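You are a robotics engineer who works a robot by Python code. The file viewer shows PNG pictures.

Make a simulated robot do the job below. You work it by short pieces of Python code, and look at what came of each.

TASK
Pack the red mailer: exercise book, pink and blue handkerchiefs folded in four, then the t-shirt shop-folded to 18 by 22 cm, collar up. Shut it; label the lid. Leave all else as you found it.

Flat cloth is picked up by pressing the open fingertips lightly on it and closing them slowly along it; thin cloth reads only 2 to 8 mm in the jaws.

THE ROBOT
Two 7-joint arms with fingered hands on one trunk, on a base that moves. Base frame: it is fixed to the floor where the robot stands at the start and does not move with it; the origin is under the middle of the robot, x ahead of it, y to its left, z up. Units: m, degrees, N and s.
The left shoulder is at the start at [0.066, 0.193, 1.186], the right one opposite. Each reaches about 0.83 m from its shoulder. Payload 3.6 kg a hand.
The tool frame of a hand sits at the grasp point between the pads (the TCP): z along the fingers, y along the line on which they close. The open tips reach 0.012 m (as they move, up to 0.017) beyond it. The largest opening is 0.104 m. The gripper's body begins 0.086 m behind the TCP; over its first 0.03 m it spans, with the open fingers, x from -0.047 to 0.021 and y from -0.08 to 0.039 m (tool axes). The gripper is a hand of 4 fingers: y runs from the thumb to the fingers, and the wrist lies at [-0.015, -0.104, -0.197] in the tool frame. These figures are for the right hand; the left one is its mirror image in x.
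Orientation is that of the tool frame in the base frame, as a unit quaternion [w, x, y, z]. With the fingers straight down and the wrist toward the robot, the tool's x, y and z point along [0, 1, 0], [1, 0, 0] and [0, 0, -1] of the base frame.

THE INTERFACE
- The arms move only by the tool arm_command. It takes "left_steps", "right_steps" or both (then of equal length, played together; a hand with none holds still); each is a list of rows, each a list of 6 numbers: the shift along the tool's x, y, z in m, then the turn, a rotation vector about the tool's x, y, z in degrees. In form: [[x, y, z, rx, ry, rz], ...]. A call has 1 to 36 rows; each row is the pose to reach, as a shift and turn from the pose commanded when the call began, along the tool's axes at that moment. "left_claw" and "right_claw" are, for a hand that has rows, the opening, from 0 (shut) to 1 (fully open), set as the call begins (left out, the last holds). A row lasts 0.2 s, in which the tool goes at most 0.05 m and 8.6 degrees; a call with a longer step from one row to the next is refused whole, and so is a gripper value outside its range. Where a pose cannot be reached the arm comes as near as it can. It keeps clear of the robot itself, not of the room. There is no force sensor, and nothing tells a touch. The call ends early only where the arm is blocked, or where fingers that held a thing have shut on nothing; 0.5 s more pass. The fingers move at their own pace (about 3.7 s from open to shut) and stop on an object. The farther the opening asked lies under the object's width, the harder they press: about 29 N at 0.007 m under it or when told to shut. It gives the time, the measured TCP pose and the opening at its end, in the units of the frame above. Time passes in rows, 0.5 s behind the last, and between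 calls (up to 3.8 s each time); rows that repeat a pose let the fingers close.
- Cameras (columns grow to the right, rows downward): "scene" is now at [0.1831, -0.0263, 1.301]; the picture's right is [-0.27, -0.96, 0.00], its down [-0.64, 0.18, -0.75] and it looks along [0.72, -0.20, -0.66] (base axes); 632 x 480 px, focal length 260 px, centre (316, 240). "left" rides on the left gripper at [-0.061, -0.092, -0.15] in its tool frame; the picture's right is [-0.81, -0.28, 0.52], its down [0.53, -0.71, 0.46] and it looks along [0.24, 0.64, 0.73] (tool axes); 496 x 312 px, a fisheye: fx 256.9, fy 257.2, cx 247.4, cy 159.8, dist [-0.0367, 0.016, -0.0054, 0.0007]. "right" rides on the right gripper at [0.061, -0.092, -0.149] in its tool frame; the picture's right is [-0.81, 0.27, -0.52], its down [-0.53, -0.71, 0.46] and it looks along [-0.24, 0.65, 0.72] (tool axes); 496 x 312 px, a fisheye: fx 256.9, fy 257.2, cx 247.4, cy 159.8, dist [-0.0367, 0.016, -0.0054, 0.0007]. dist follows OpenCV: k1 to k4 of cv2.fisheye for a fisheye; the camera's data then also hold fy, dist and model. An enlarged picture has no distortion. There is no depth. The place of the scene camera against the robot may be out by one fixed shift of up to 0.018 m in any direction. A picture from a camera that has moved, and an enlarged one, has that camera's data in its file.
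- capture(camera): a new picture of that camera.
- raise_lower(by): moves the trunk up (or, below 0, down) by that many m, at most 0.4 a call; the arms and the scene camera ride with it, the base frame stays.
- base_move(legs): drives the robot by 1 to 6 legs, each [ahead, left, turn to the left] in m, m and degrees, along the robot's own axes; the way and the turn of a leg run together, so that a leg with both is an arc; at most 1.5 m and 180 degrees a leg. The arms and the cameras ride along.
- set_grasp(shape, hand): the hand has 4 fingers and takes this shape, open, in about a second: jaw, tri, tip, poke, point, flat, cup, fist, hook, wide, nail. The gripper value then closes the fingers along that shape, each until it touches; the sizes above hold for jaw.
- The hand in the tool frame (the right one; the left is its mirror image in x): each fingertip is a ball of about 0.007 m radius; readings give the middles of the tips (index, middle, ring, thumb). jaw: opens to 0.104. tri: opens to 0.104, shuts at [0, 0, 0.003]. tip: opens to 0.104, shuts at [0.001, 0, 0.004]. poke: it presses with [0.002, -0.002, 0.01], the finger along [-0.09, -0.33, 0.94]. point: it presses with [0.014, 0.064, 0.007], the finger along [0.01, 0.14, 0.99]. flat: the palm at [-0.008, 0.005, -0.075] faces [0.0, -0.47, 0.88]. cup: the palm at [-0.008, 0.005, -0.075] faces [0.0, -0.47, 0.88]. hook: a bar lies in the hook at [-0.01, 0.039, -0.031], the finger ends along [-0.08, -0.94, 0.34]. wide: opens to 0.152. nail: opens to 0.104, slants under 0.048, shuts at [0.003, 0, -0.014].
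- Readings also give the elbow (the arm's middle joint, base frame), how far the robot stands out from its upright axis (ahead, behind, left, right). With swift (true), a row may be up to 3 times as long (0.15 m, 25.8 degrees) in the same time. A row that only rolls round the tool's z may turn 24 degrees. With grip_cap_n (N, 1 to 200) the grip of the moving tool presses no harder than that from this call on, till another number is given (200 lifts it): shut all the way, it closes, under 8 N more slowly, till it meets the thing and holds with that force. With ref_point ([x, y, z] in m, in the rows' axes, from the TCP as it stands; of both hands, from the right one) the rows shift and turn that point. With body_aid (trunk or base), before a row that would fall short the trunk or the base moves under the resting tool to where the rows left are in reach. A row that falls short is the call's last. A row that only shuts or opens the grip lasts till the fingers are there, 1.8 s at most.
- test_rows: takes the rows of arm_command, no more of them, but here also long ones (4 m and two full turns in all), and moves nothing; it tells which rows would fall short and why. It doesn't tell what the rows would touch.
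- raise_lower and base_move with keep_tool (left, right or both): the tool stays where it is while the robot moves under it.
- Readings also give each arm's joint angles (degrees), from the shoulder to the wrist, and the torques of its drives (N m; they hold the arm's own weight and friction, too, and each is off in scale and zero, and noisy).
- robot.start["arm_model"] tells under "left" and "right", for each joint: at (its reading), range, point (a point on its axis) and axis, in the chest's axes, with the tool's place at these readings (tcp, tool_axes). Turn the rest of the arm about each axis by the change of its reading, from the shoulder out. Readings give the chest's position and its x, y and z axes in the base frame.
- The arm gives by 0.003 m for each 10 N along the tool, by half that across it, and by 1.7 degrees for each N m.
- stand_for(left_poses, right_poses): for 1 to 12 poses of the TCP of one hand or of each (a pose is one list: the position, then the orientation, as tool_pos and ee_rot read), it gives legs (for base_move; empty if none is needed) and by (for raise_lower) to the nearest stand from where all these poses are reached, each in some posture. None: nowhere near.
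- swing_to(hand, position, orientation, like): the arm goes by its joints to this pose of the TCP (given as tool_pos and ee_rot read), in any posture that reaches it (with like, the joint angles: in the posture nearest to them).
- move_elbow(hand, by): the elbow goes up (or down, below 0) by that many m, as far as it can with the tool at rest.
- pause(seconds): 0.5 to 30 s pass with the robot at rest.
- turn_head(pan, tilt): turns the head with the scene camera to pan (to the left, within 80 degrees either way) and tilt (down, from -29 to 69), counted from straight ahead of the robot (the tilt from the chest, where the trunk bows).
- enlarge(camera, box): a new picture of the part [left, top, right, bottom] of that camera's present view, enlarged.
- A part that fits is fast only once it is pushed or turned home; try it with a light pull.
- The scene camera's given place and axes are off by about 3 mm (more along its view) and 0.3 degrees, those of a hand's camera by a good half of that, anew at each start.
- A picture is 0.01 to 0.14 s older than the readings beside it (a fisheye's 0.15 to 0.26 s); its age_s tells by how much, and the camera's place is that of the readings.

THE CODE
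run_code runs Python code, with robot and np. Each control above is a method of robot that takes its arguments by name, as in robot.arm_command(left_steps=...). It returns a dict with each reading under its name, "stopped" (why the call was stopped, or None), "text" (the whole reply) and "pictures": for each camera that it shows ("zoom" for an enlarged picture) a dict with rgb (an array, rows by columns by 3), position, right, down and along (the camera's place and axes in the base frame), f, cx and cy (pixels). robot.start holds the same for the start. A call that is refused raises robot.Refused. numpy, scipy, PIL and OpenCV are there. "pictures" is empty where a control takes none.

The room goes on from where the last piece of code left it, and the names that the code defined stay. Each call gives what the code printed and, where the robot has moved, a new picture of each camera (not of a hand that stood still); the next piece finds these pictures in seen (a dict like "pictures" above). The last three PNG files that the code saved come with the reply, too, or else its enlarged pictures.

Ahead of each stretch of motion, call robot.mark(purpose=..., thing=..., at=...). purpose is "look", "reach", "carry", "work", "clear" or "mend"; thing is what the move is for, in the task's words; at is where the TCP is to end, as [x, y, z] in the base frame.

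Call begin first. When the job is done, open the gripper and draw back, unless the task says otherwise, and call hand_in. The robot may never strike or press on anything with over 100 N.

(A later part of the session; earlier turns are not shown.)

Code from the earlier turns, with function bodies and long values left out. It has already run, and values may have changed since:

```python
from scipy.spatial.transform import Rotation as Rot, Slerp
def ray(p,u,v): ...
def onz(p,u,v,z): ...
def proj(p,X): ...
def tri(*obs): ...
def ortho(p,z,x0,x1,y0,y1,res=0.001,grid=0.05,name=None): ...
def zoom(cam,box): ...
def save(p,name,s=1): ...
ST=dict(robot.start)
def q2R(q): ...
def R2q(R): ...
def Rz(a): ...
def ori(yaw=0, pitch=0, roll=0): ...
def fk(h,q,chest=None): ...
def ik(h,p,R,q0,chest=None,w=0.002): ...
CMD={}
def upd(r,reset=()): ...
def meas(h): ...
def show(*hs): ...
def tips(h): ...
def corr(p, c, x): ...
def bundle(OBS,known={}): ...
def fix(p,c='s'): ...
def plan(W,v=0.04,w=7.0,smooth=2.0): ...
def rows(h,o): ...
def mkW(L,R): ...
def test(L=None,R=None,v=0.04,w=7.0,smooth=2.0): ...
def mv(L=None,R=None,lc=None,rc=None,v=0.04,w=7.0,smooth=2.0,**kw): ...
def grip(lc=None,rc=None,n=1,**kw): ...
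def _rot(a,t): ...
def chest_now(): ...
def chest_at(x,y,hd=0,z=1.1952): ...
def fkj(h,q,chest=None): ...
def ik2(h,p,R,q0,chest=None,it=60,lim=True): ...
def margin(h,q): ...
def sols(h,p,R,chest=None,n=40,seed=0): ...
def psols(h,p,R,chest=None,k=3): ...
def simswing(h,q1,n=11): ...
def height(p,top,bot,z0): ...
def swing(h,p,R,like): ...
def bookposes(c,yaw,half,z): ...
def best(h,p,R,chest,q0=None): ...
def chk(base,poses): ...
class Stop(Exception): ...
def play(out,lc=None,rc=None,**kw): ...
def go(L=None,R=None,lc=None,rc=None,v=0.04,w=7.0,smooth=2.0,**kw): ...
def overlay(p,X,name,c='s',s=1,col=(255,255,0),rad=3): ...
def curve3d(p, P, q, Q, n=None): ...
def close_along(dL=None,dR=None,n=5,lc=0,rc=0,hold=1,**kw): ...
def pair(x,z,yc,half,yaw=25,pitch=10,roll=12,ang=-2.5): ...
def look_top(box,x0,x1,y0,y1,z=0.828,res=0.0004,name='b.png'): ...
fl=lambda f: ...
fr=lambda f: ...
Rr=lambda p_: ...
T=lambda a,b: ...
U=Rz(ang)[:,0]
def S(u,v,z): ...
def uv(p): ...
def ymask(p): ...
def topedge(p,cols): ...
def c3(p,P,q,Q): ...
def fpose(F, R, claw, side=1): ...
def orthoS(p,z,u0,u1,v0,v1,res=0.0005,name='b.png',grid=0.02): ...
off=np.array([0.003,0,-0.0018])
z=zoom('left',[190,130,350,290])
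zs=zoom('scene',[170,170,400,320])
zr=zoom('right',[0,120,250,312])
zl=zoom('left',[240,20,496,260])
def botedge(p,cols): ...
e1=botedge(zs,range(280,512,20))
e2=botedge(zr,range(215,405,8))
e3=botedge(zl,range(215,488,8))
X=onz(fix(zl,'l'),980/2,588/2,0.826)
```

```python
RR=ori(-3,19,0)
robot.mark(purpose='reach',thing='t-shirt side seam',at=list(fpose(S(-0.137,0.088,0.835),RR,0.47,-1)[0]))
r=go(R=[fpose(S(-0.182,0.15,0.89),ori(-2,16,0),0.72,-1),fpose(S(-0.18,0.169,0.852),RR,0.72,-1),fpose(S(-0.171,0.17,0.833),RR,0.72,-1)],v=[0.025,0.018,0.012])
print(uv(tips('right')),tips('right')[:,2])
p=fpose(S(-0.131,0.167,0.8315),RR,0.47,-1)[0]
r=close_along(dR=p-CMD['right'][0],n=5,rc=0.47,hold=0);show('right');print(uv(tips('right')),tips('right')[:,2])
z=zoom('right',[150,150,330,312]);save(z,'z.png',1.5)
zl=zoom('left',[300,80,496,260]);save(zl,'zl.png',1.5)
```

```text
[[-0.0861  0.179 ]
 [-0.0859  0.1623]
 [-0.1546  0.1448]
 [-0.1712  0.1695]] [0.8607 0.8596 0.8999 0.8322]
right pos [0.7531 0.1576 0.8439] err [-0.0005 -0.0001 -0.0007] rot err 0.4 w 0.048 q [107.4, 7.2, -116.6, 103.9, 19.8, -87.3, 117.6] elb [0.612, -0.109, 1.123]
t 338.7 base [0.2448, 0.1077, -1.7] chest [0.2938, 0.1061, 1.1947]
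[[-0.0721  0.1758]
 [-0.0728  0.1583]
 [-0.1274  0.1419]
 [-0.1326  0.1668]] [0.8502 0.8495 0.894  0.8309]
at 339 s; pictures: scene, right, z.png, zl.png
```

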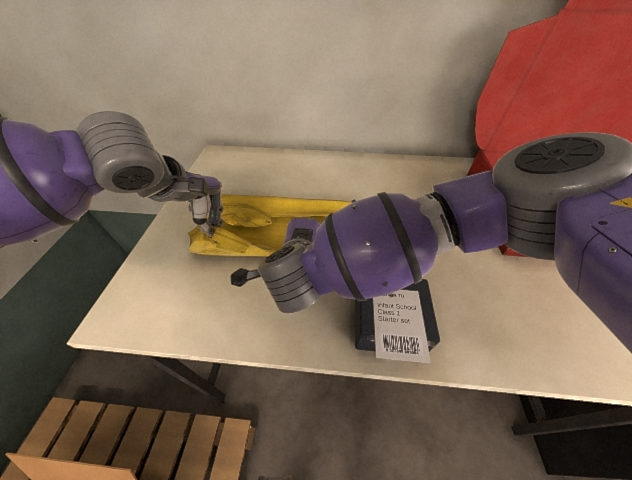

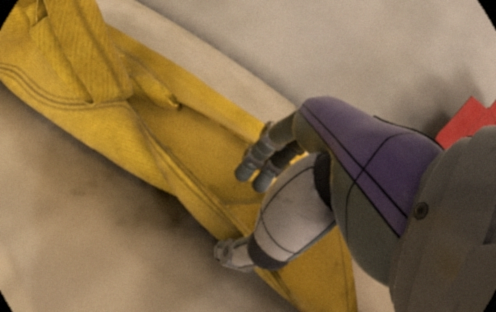

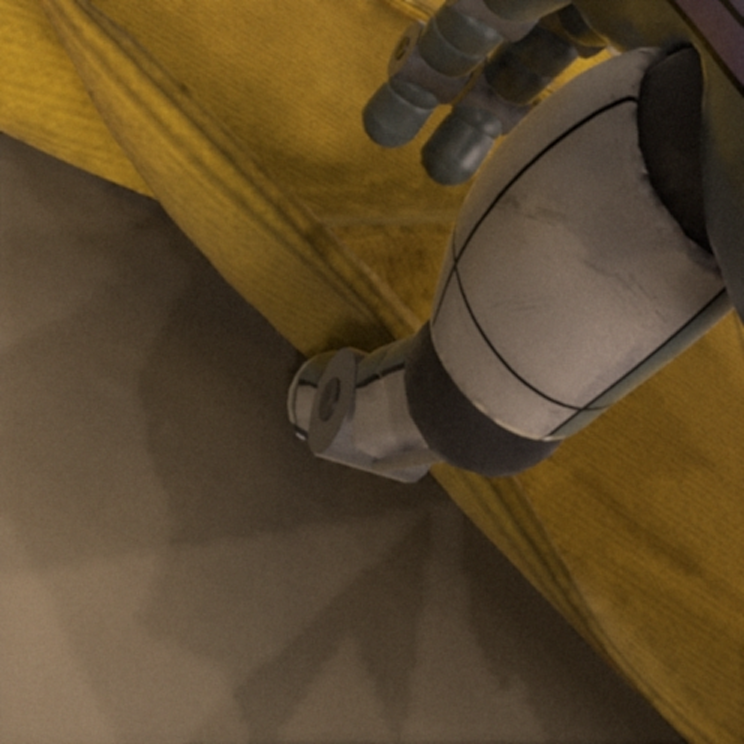

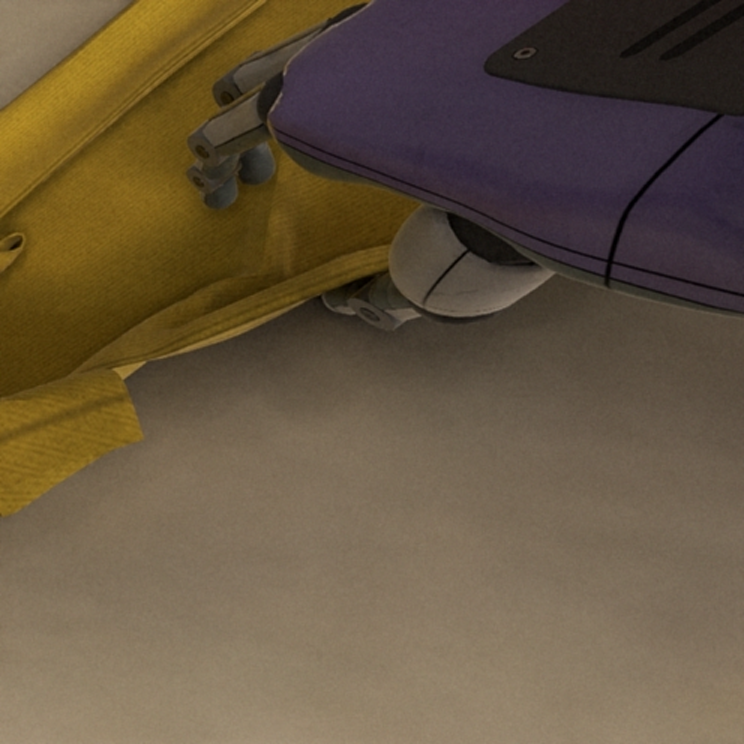

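```python
R2=ori(-6,17,0)
r=go(R=[fpose(S(-0.134,0.13,0.831),ori(-4,19,0),0.47,-1),fpose(S(-0.137,0.088,0.832),R2,0.47,-1)],v=0.012);show('right');print(uv(tips('right')),tips('right')[:,2])
z=zoom('right',[150,150,330,312]);save(z,'z.png',1.5)
zl=zoom('left',[320,80,496,250]);save(zl,'zl.png',1.5)
```

```text
right pos [0.7439 0.0771 0.844 ] err [ 0.0002 -0.0005 -0.0001] rot err 0.3 w 0.0484 q [106.5, 21.3, -116.2, 114.4, 16.3, -87.6, 116.2] elb [0.597, -0.184, 1.123]
t 340.9 base [0.2448, 0.1077, -1.7] chest [0.2933, 0.1061, 1.1965]
[[-0.0763  0.0933]
 [-0.078   0.0758]
 [-0.132   0.0623]
 [-0.1378  0.0875]] [0.8493 0.8487 0.8948 0.832 ]
at 341 s; pictures: scene, right, z.png, zl.png
```

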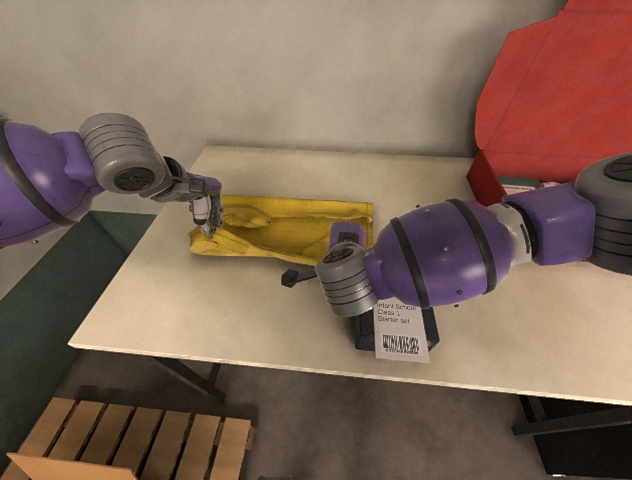

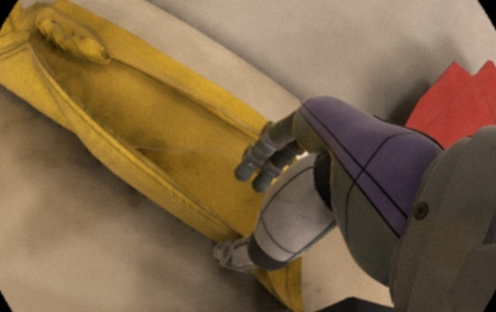

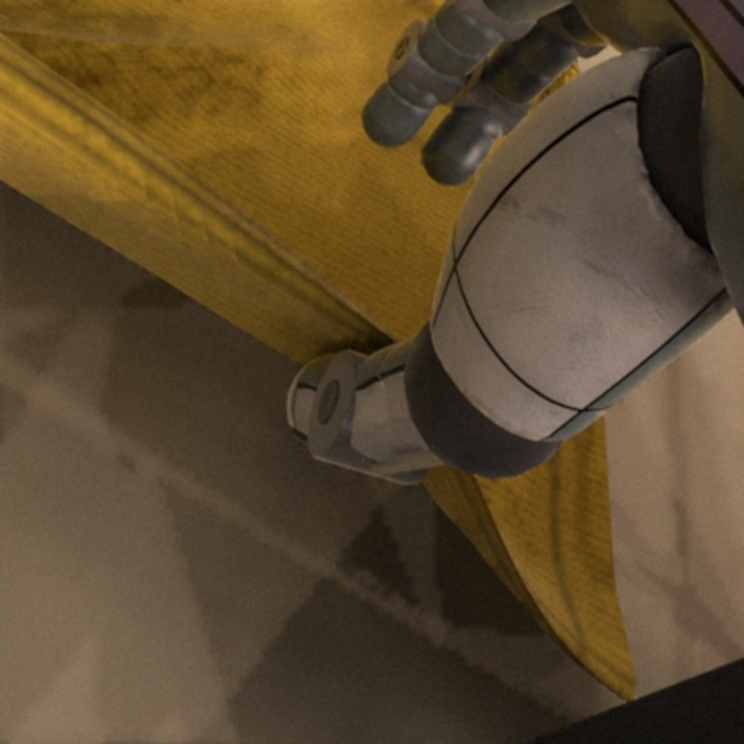

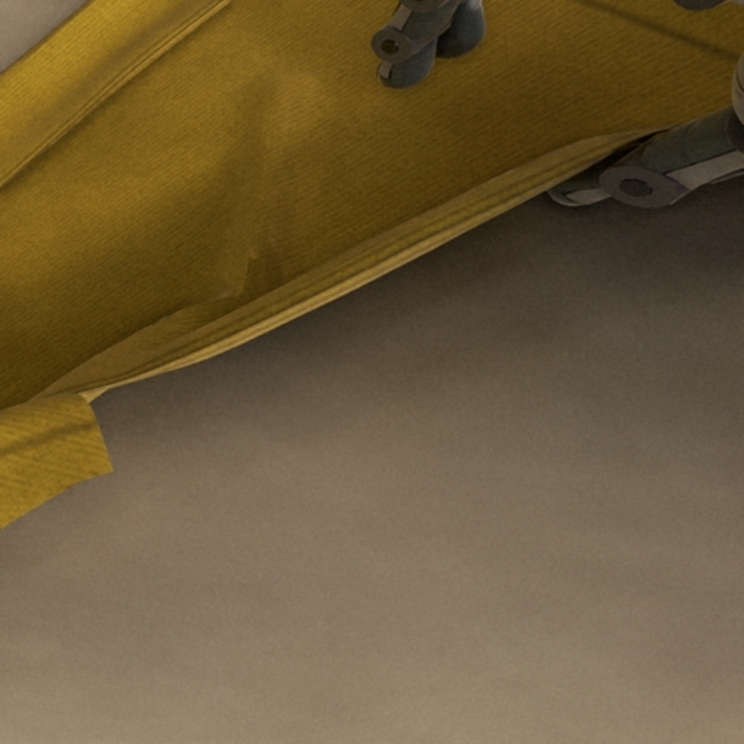

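```python
R3=ori(-6,13,0)
p=fpose(S(-0.131,0.078,0.8365),R3,0,-1)[0];robot.mark(purpose='work',thing='t-shirt side seam',at=list(p))
p0,R0_=CMD['right'];sl=Rot.from_matrix(R3@R0_.T).as_rotvec()
out={'right':[(p0+(p-p0)*min(1,k/8),Rot.from_rotvec(sl*min(1,k/8)).as_matrix()@R0_) for k in range(1,11)]}
play(out,None,0);show('right');print(uv(tips('right')),tips('right')[:,2])
z=zoom('right',[150,150,330,312]);save(z,'z.png',1.5)
zl=zoom('left',[320,80,496,250]);save(zl,'zl.png',1.5)
```

```text
right pos [0.726 0.07  0.841] err [-0.0002  0.0003  0.    ] rot err 0.4 w 0.0 q [107.5, 23.2, -116.2, 117.5, 20.0, -86.8, 115.7] elb [0.594, -0.194, 1.127]
t 343.5 base [0.2448, 0.1077, -1.7] chest [0.2935, 0.1061, 1.1957]
[[-0.1206  0.0882]
 [-0.1194  0.0709]
 [-0.1455  0.0539]
 [-0.1319  0.0787]] [0.8368 0.8365 0.8963 0.8343]
at 344 s; pictures: scene, right, z.png, zl.png
```

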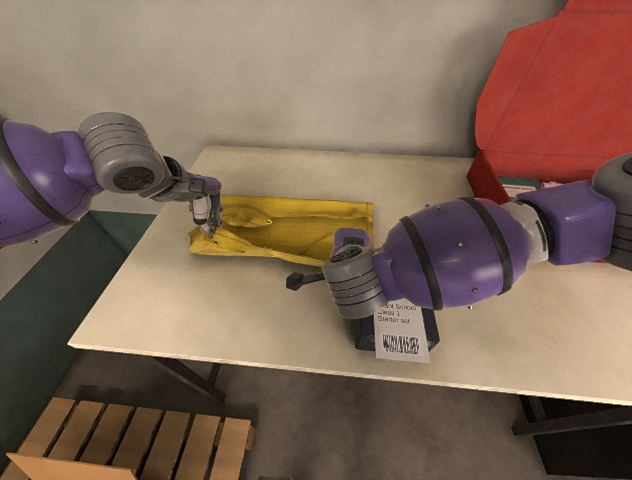

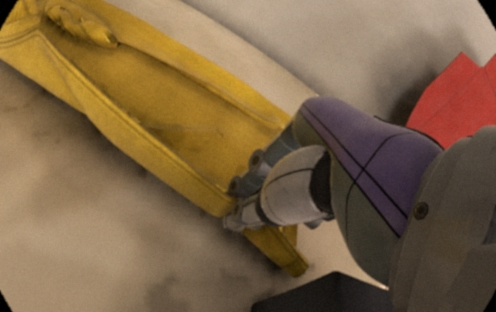

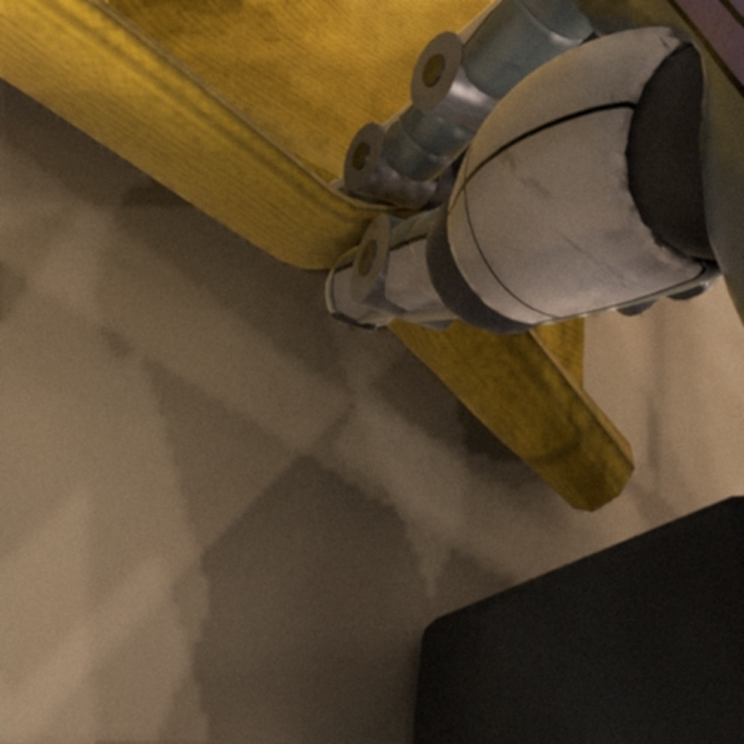

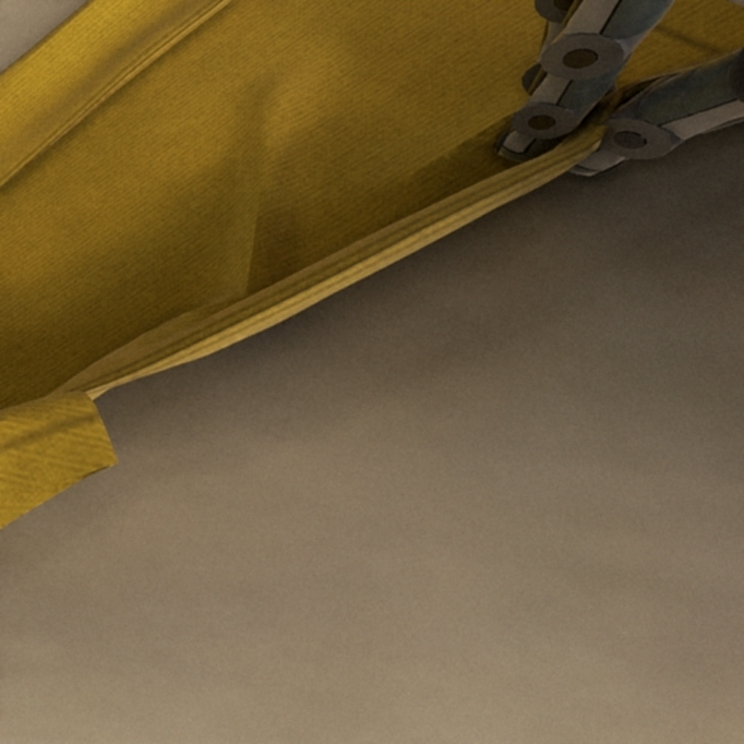

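```python
robot.mark(purpose='work',thing='t-shirt near side',at=list(S(-0.008,0.334,0.866)))
Lw=[(S(-0.088,0.333,0.920),ori(-5,-12,0)),(S(-0.045,0.334,0.906),ori(-3,-21,0)),(S(-0.008,0.334,0.866),ori(-1,-30,0))]
Rw=[(S(-0.106,0.072,0.866),ori(-4,0,0)),(S(-0.080,0.069,0.871),ori(-2,-16,0)),(S(-0.055,0.068,0.853),ori(0,-30,0))]
r=go(L=Lw,R=Rw,v=0.016,w=5);show()
zs=zoom('scene',[170,170,400,320]);save(zs,'a.png',1.5)
orthoS(fix(zs),0.828,-0.20,0.14,-0.04,0.48)
```

```text
left pos [0.8564 0.3199 0.8655] err [-0.0004  0.0006 -0.0005] rot err 0.4 w 0.0008 q [101.1, 31.1, -78.0, 54.8, 74.3, -79.5, 23.7] elb [0.594, 0.427, 1.118]
right pos [0.7946 0.0568 0.8523] err [-0.0009  0.0005 -0.0007] rot err 0.5 w 0.0 q [110.5, 17.0, -101.8, 69.5, 83.9, -71.1, 53.0] elb [0.608, -0.159, 1.149]
t 346.6 base [0.2448, 0.1077, -1.7] chest [0.2935, 0.1063, 1.1958]
at 347 s; pictures: scene, right, left, a.png, b.png
```

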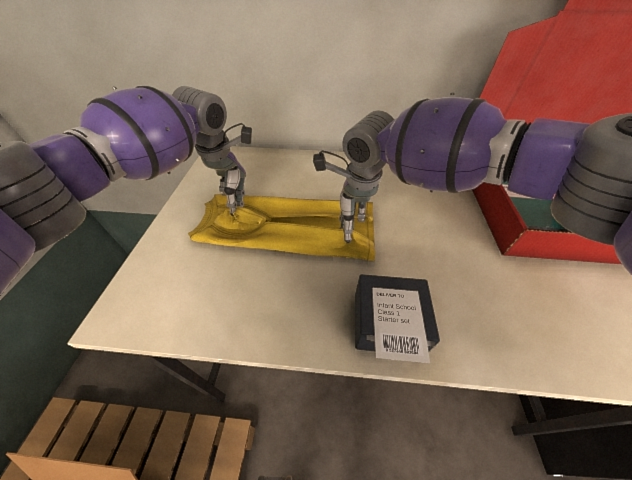

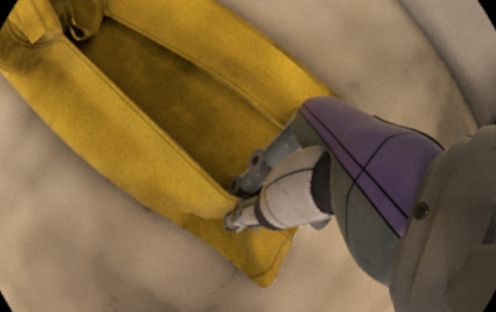

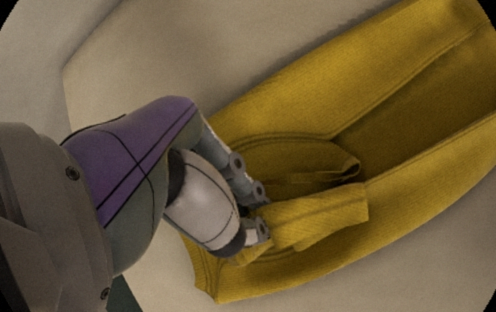

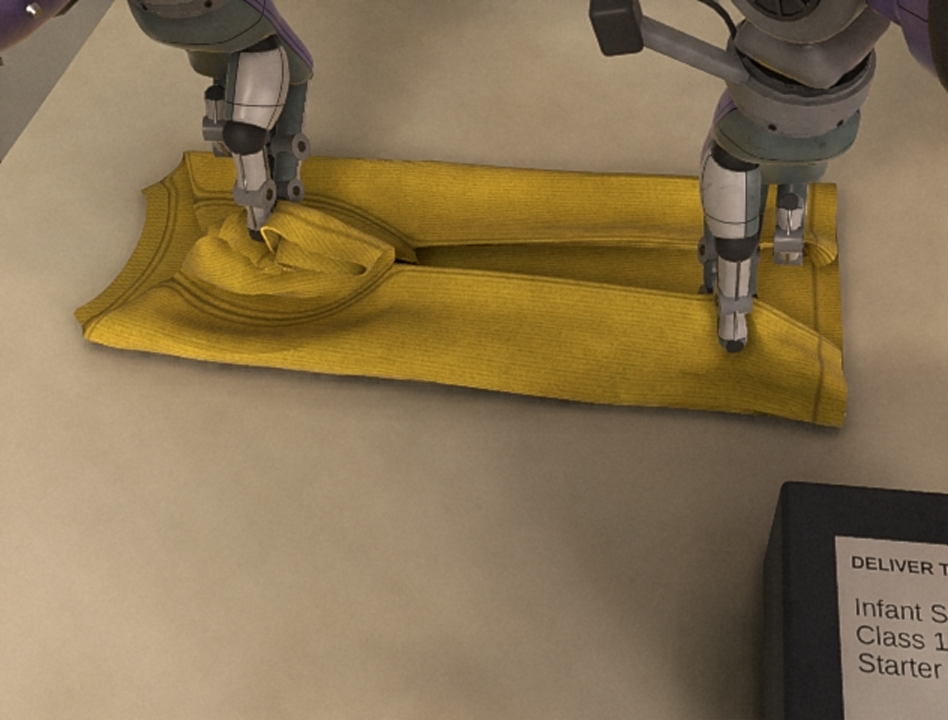

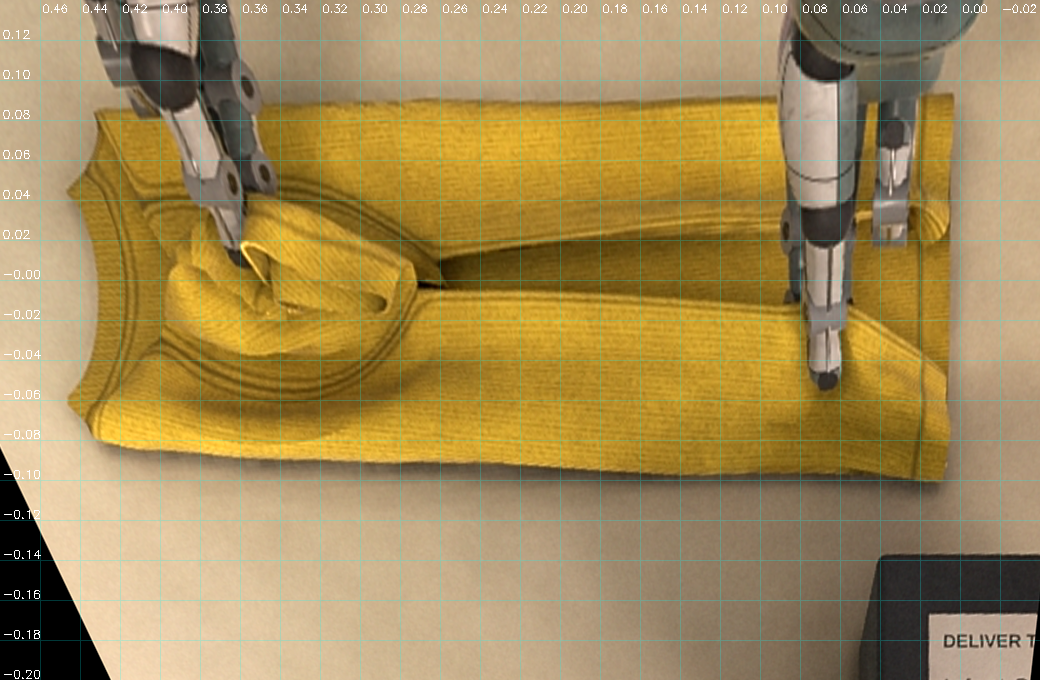

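```python
robot.mark(purpose='work',thing='t-shirt near side',at=list(S(-0.033,0.068,0.8435)))
r=go(L=[(S(-0.010,0.335,0.860),ori(-1,-32,0)),(S(-0.010,0.335,0.855),ori(-1,-33,0))],R=[(S(-0.040,0.068,0.851),ori(6,-35,0)),(S(-0.033,0.068,0.8435),ori(10,-38,0))],v=0.008,w=5);show()
zs=zoom('scene',[170,170,400,320]);save(zs,'a.png',1.5)
orthoS(fix(zs),0.828,-0.20,0.14,-0.04,0.48)
```

```text
left pos [0.8547 0.3212 0.8542] err [-0.0001  0.0007 -0.0008] rot err 0.3 w 0.0008 q [100.6, 28.3, -78.0, 48.8, 75.2, -80.4, 20.5] elb [0.599, 0.413, 1.113]
right pos [0.8172 0.0558 0.8435] err [-0.0002  0.0007  0.    ] rot err 0.2 w 0.0 q [106.9, 4.4, -98.7, 40.9, 91.3, -77.6, 25.3] elb [0.614, -0.091, 1.13]
t 348.6 base [0.2448, 0.1077, -1.7] chest [0.2936, 0.1061, 1.1958]
at 349 s; pictures: scene, right, left, a.png, b.png
```

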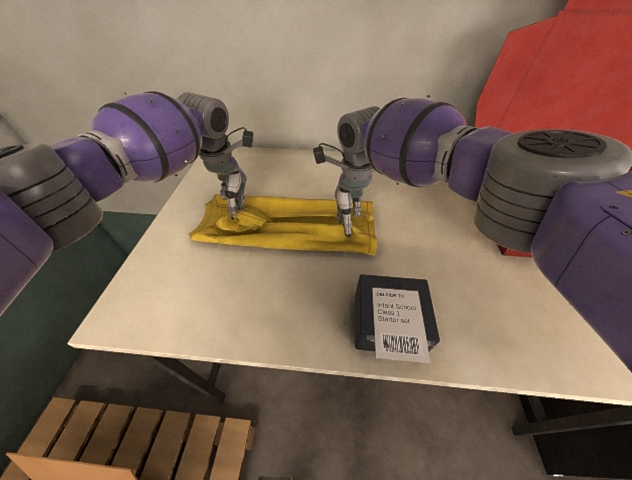

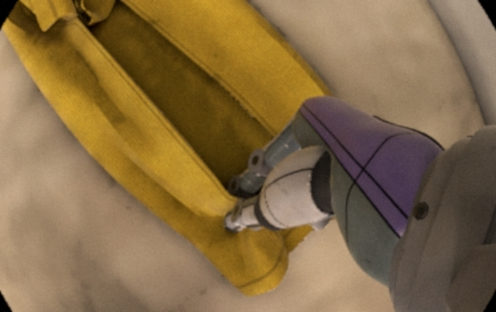

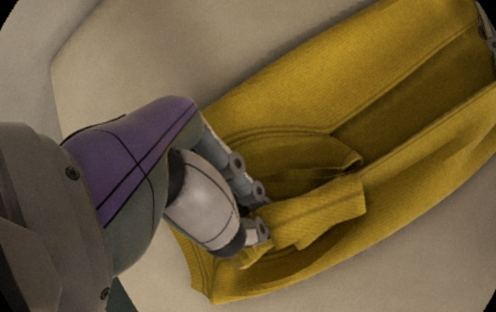

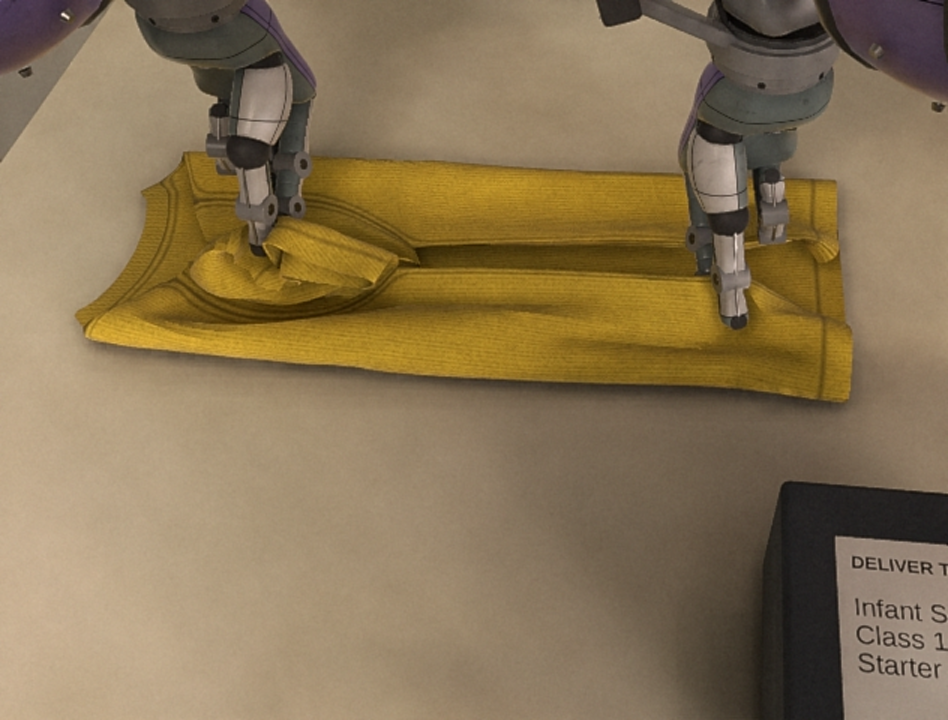

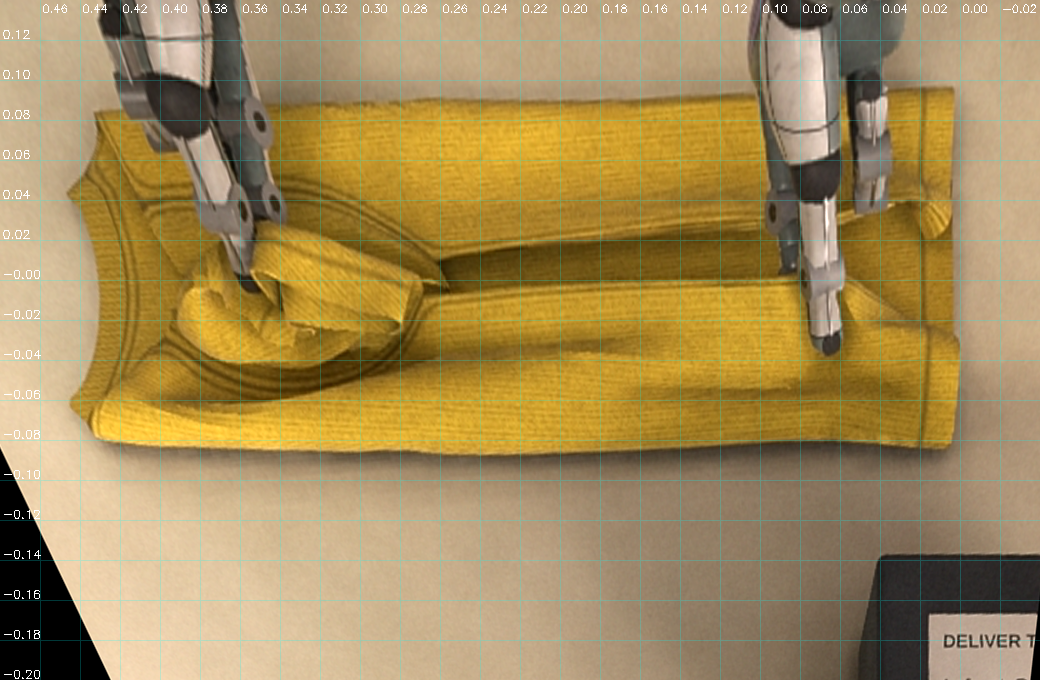

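```python
robot.mark(purpose='clear',thing='t-shirt near side',at=list(S(0.03,0.30,0.96)))
close_along(dL=U*0.004+[0,0,0.005],dR=U*0.005+[0,0,0.005],n=4,lc=0.25,rc=0.25,hold=0)
Lw=[(S(0.015,0.335,0.866),ori(-3,-15,0)),(S(0.045,0.335,0.868),ori(-8,-3,0)),(S(0.055,0.335,0.91),ori(-25,0,0)),(S(0.03,0.33,0.96),ori(-50,0,0))]
Rw=[(S(-0.012,0.066,0.856),ori(10,-15,0)),(S(0.014,0.060,0.857),ori(12,0,0)),(S(0.018,0.04,0.90),ori(25,2,0)),(S(-0.03,-0.04,0.95),ori(50,0,0))]
r=go(L=Lw,R=Rw,v=[0.012,0.012,0.025,0.035],w=7);show()
zs=zoom('scene',[170,170,400,320]);save(zs,'a.png',1.5)
orthoS(fix(zs),0.828,-0.16,0.14,-0.04,0.48)
```

```text
left pos [0.8955 0.3136 0.9596] err [ 0.001   0.0003 -0.0004] rot err 0.2 w 0.0257 q [102.5, 43.2, -69.4, 66.3, 94.5, -63.3, -31.3] elb [0.563, 0.485, 1.136]
right pos [ 0.8152 -0.0529  0.9498] err [ 0.0006  0.     -0.0002] rot err 0.4 w 0.0264 q [120.9, 48.4, -103.1, 91.8, 100.5, -43.8, -13.0] elb [0.528, -0.308, 1.196]
t 353.5 base [0.2448, 0.1077, -1.7] chest [0.2937, 0.1061, 1.1951]
at 353 s; pictures: scene, right, left, a.png, b.png
```

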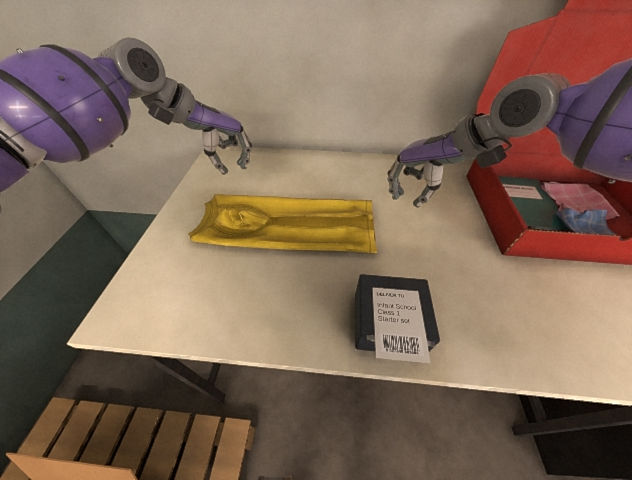

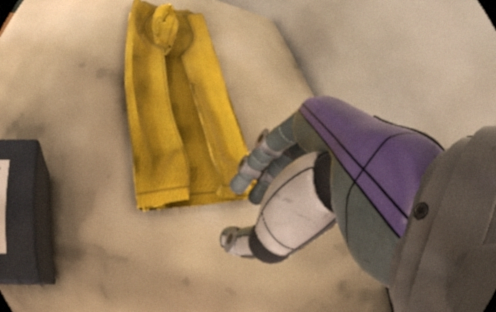

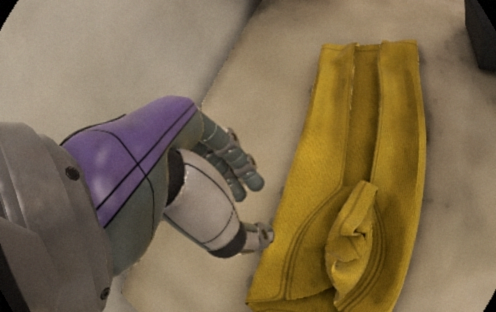

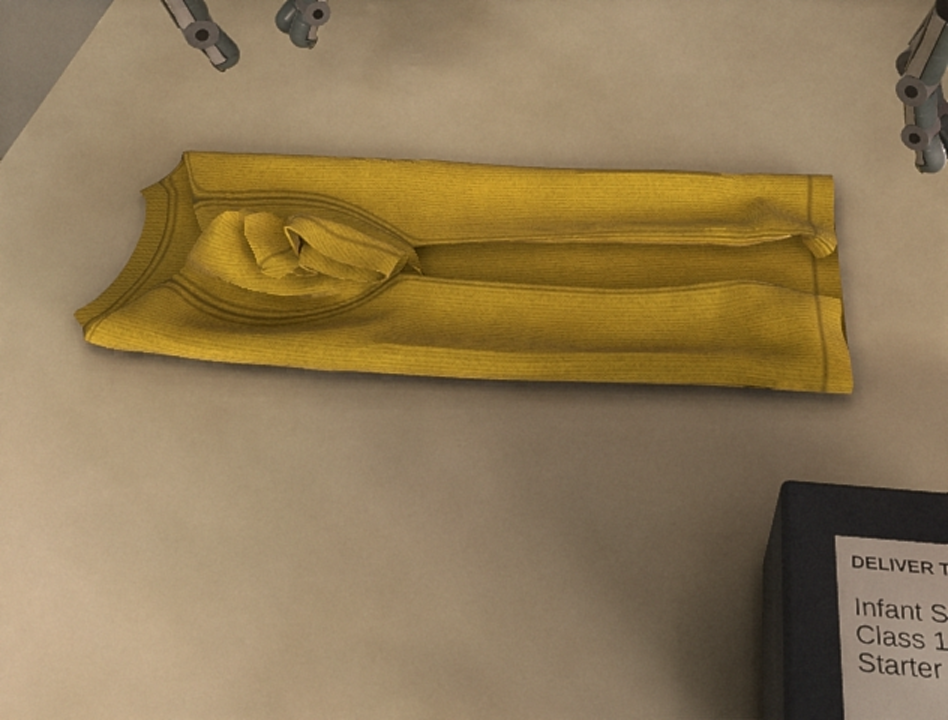

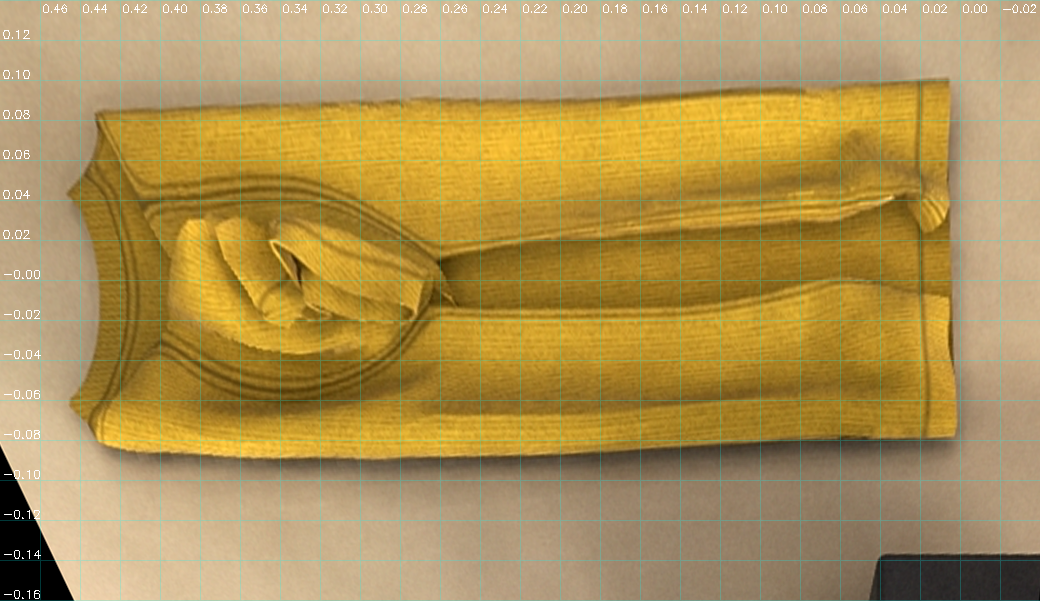

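```python
zs=zoom('scene',[195,185,295,260]);save(zs,'a.png',1.5)
zl=zoom('left',[270,160,440,312]);save(zl,'zl.png',2)
zr=zoom('right',[110,0,230,100]);save(zr,'zr.png',2)
```

```text
at 353 s; pictures: a.png, zl.png, zr.png
```

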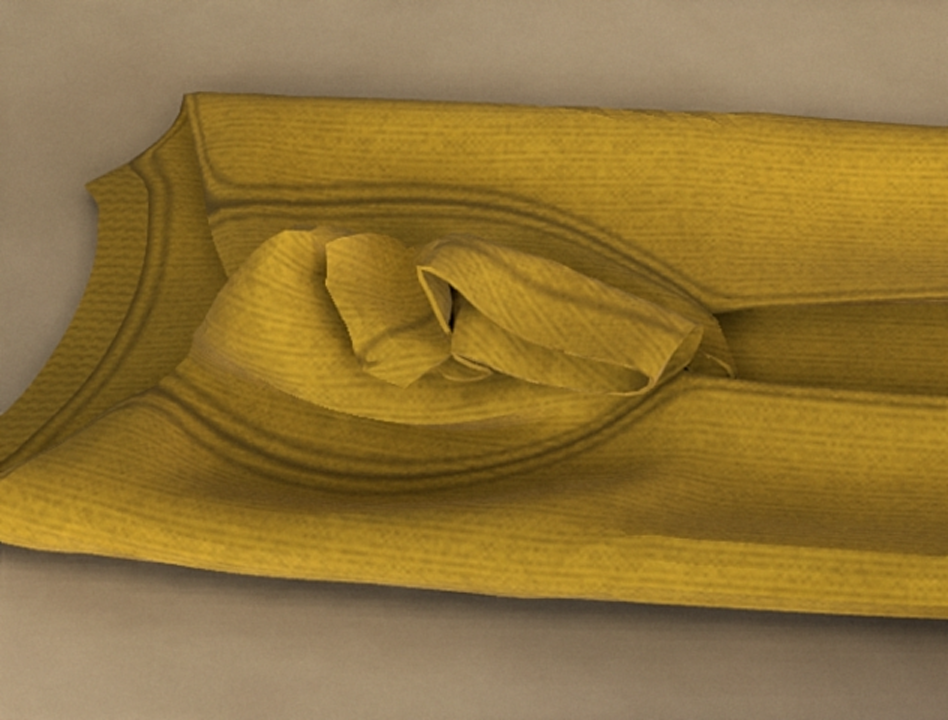

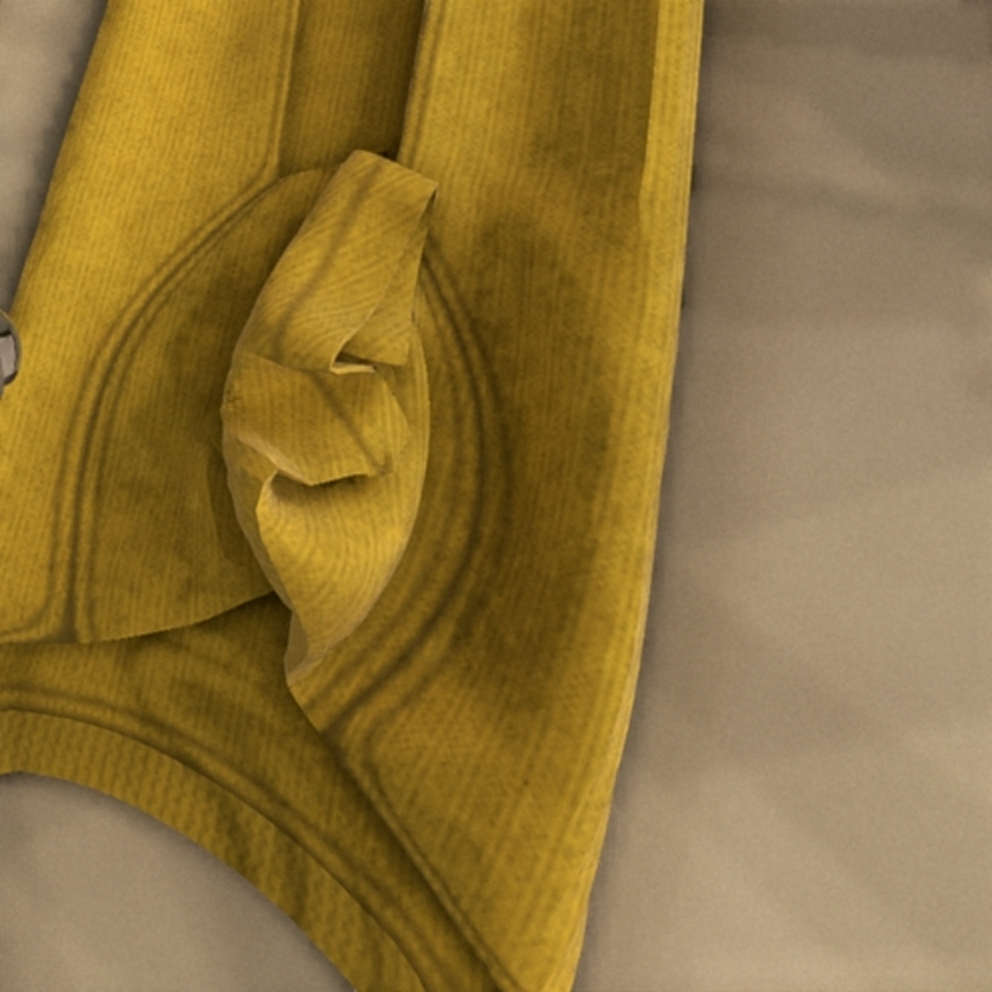

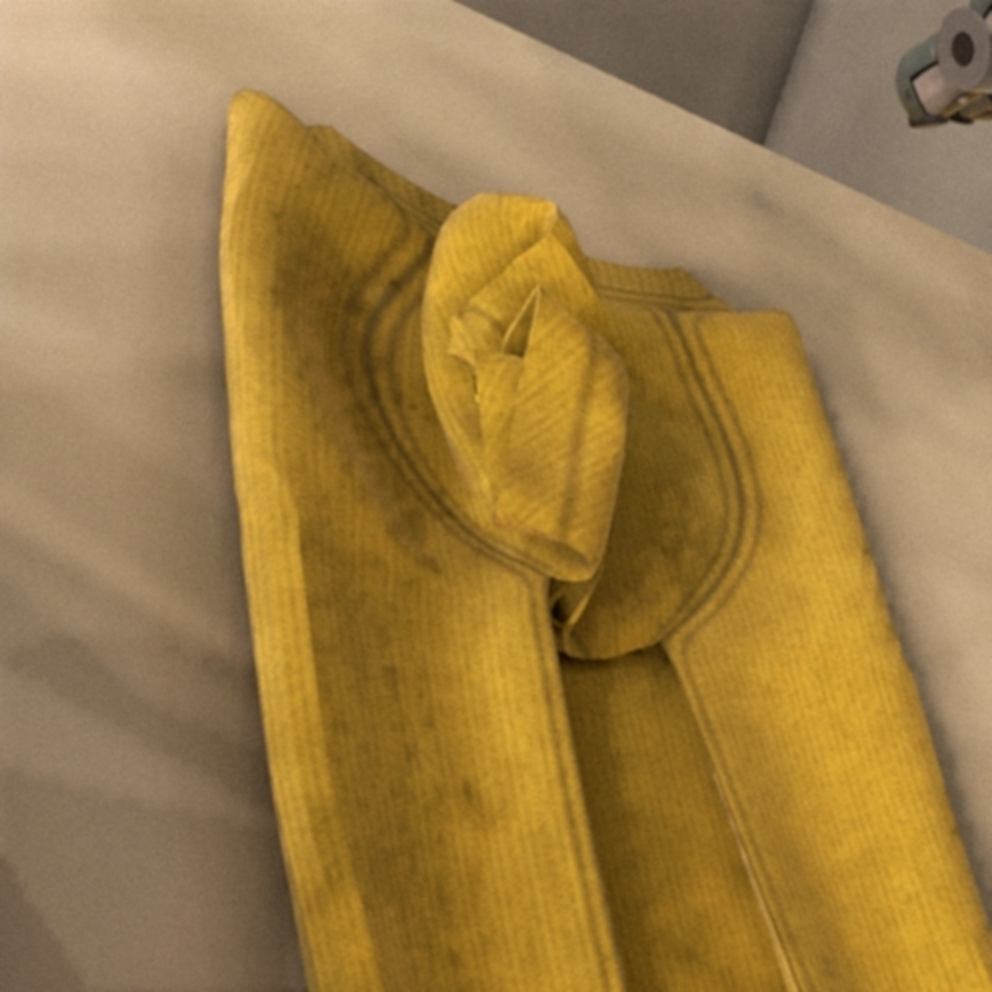

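```python
s_,l_,r_=fix(zs),fix(zl,'l'),fix(zr,'r')
for nm,obs in dict(tip=[(s_,418/1.5,268/1.5),(l_,332/2,368/2),(r_,538/2,288/2)],
  cuffcorner=[(s_,650/1.5,386/1.5),(l_,438/2,186/2),(r_,497/2,522/2)],
  lowcuff=[(s_,698/1.5,326/1.5),(l_,358/2,152/2),(r_,590/2,578/2)],
  up=[(s_,328/1.5,240/1.5),(l_,278/2,472/2),(r_,550/2,238/2)],
  corner=[(s_,408/1.5,386/1.5),(l_,405/2,425/2),(r_,452/2,345/2)],
  pitN=[(s_,686/1.5,374/1.5),(r_,548/2,580/2)],pitF=[(s_,717/1.5,314/1.5),(l_,280/2,176/2),(r_,665/2,645/2)],
  shF=[(s_,189/1.5,93/1.5),(r_,790/2,312/2)]).items():
    X,e=tri(*obs);print(nm,uv(X),round(X[2],4),e)
```

```text
tip [-0.0276  0.319 ] 0.8738 [0.0013, 0.0016, 0.0017]
cuffcorner [-0.0383  0.2623] 0.8497 [0.0022, 0.0023, 0.0018]
lowcuff [-0.0166  0.2551] 0.8481 [0.0026, 0.0018, 0.0026]
up [-0.0208  0.3444] 0.873 [0.0016, 0.0011, 0.0024]
corner [-0.0418  0.3236] 0.8485 [0.0012, 0.0026, 0.0016]
pitN [-0.0248  0.2598] 0.839 [0.001, 0.001]
pitF [0.0078 0.2591] 0.8296 [0.0012, 0.0016, 0.0012]
shF [0.0736 0.4249] 0.8355 [0.0009, 0.0009]
at 353 s; pictures: none, as the robot has not moved
```

```python
def flatpose(C,yaw,pitch,h='left',roll=0,along=0.075):
    # C: point on the flat fingers' pad side, 'along' m from the palm centre toward the tips
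    R=ori(yaw,pitch,roll);sx=1 if h=='left' else -1
    c=np.array([0.008*sx,0.005,-0.075])+along*np.array([0,0.88,0.47])
    return np.array(C)-R@c,R
for yaw in(-50,-65,-80):
  for pit in(15,20):
    p,R=flatpose(S(-0.02,0.31,0.836),yaw,pit);print(yaw,pit,'wrist',p+R@[0.015,-0.104,-0.197],'cam',p+R@[-0.061,-0.092,-0.15]);chk(None,[('left',p,R)])
for b in[None,(0.33,0.105,-1.5),(0.385,0.105,-1.5)]:
    print('base',b)
    for v,z,ln in[(0.03,0.833,0),(0.03,0.833,0),(0.2,1.0,10),(0.39,0.86,30),(0.25,0.86,30),(0.25,0.86,15)][1:]:
        chk(b,[('left',S(0.06,v,z),ori(-92,ln,0)),('right',S(-0.04,v,z),ori(88,-ln,0))])
```

```text
-50 15 wrist [0.714  0.4612 0.9426] cam [0.6711 0.3941 0.9003]
   left [0.8  0.34 0.78] ('m63', array([ 52.,  49., -35.,  81.,  94., -42., -54.]))
-50 20 wrist [0.7086 0.4677 0.9239] cam [0.6679 0.3979 0.8839]
   left [0.8  0.33 0.77] ('m62', array([ 49.,  48., -33.,  79., 102., -40., -63.]))
-65 15 wrist [0.7612 0.4891 0.9426] cam [0.7024 0.4354 0.9003]
   left [0.81 0.35 0.78] ('m53', array([ 60.,  42., -32.,  63., 101., -62., -77.]))
-65 20 wrist [0.7576 0.4968 0.9239] cam [0.7003 0.4399 0.8839]
   left [0.81 0.34 0.77] ('m52', array([ 59.,  40., -30.,  60., 106., -63., -83.]))
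-80 15 wrist [0.814  0.5038 0.9426] cam [0.7432 0.4672 0.9003]
   left [0.83 0.35 0.78] ('m32', array([  78.,   35.,  -47.,   34.,  111.,  -78., -100.]))
-80 20 wrist [0.8125 0.5122 0.9239] cam [0.7424 0.472  0.8839]
   left [0.83 0.35 0.77] ('m20', array([  82.,   31.,  -57.,   22.,  125.,  -80., -109.]))
base None
   left [0.91 0.01 0.83] None
   right [0.81 0.02 0.83] ('m53', array([ 96.,  30., -83.,  65., 109., -61., -66.]))
   left [0.92 0.18 1.  ] None
   right [0.82 0.19 1.  ] ('m25', array([113.,   2., -76.,  53.,  96., -78., -40.]))
   left [0.93 0.37 0.86] None
   right [0.83 0.38 0.86] None
   left [0.92 0.23 0.86] None
   right [0.82 0.24 0.86] None
   left [0.92 0.23 0.86] None
   right [0.82 0.24 0.86] None
base (0.33, 0.105, -1.5)
   left [0.91 0.01 0.83] ('m28', array([ 96.,   5., -80.,  47., 102., -60., -60.]))
   right [0.81 0.02 0.83] ('m50', array([ 86.,  42., -76.,  94.,  95., -58., -49.]))
   left [0.92 0.18 1.  ] ('m42', array([108.,  35., -75.,  67., 121., -73., -64.]))
   right [0.82 0.19 1.  ] ('m35', array([111.,  12., -77.,  85.,  92., -75., -19.]))
   left [0.93 0.37 0.86] None
   right [0.83 0.38 0.86] None
   left [0.92 0.23 0.86] ('m31', array([  86.,   28.,  -56.,   35.,  128.,  -84., -100.]))
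   right [0.82 0.24 0.86] ('m11', array([102., -12., -87.,  53.,  78., -80., -24.]))
   left [0.92 0.23 0.86] ('m40', array([ 88.,  32., -62.,  51., 117., -75., -87.]))
   right [0.82 0.24 0.86] ('m23', array([100.,  -0., -85.,  68.,  81., -68., -23.]))
base (0.385, 0.105, -1.5)
   left [0.91 0.01 0.83] ('m38', array([ 95.,  15., -85.,  70.,  96., -54., -45.]))
   right [0.81 0.02 0.83] ('m36', array([ 74.,  46., -64., 108.,  84., -62., -41.]))
   left [0.92 0.18 1.  ] ('m44', array([107.,  45., -76.,  86., 120., -67., -56.]))
   right [0.82 0.19 1.  ] ('m39', array([110.,  16., -77.,  99.,  89., -75.,  -8.]))
   left [0.93 0.37 0.86] ('m18', array([  89.,   42.,  -74.,   30.,  146.,  -94., -113.]))
   right [0.83 0.38 0.86] None
   left [0.92 0.23 0.86] ('m38', array([ 71.,  38., -43.,  64., 121., -77., -89.]))
   right [0.82 0.24 0.86] ('m16', array([100.,  -7., -88.,  72.,  75., -81., -11.]))
   left [0.92 0.23 0.86] ('m46', array([ 83.,  44., -64.,  74., 118., -67., -79.]))
   right [0.82 0.24 0.86] ('m27', array([ 98.,   4., -87.,  84.,  76., -68., -11.]))
at 353 s; pictures: none, as the robot has not moved
```

```python
p,R=flatpose(S(0.0,0.275,0.895),-66,20,along=0.115)
robot.mark(purpose='reach',thing='t-shirt sleeves',at=list(p))
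r=robot.set_grasp(shape='flat',hand='left');upd(r);print(np.array(ST['left_fingertips']),ST['left_width'])
r=go(L=[(p,R)],v=0.035);show('left');print(uv(tips('left')),tips('left')[:,2])
zs=zoom('scene',[90,130,310,300]);save(zs,'a.png',1.5)
zr=zoom('right',[60,0,260,130]);save(zr,'zr.png',2)
```

```text
[[-0.0127  0.0938 -0.0225]
 [ 0.0113  0.1002 -0.0132]
 [ 0.0322  0.0932 -0.0197]
 [-0.0438  0.0555 -0.0475]] 0.0959
left pos [0.817  0.342  0.8387] err [ 0.0004  0.0006 -0.0003] rot err 0.4 w 0.0959 q [71.7, 53.0, -53.9, 69.0, 124.0, -54.2, -78.8] elb [0.482, 0.529, 1.053]
t 356.2 base [0.2448, 0.1077, -1.7] chest [0.2935, 0.1061, 1.1958]
[[-0.0215  0.2764]
 [ 0.0029  0.2775]
 [ 0.0187  0.2943]
 [-0.068   0.3027]] [0.8948 0.8933 0.8942 0.9021]
at 356 s; pictures: scene, left, a.png, zr.png
```

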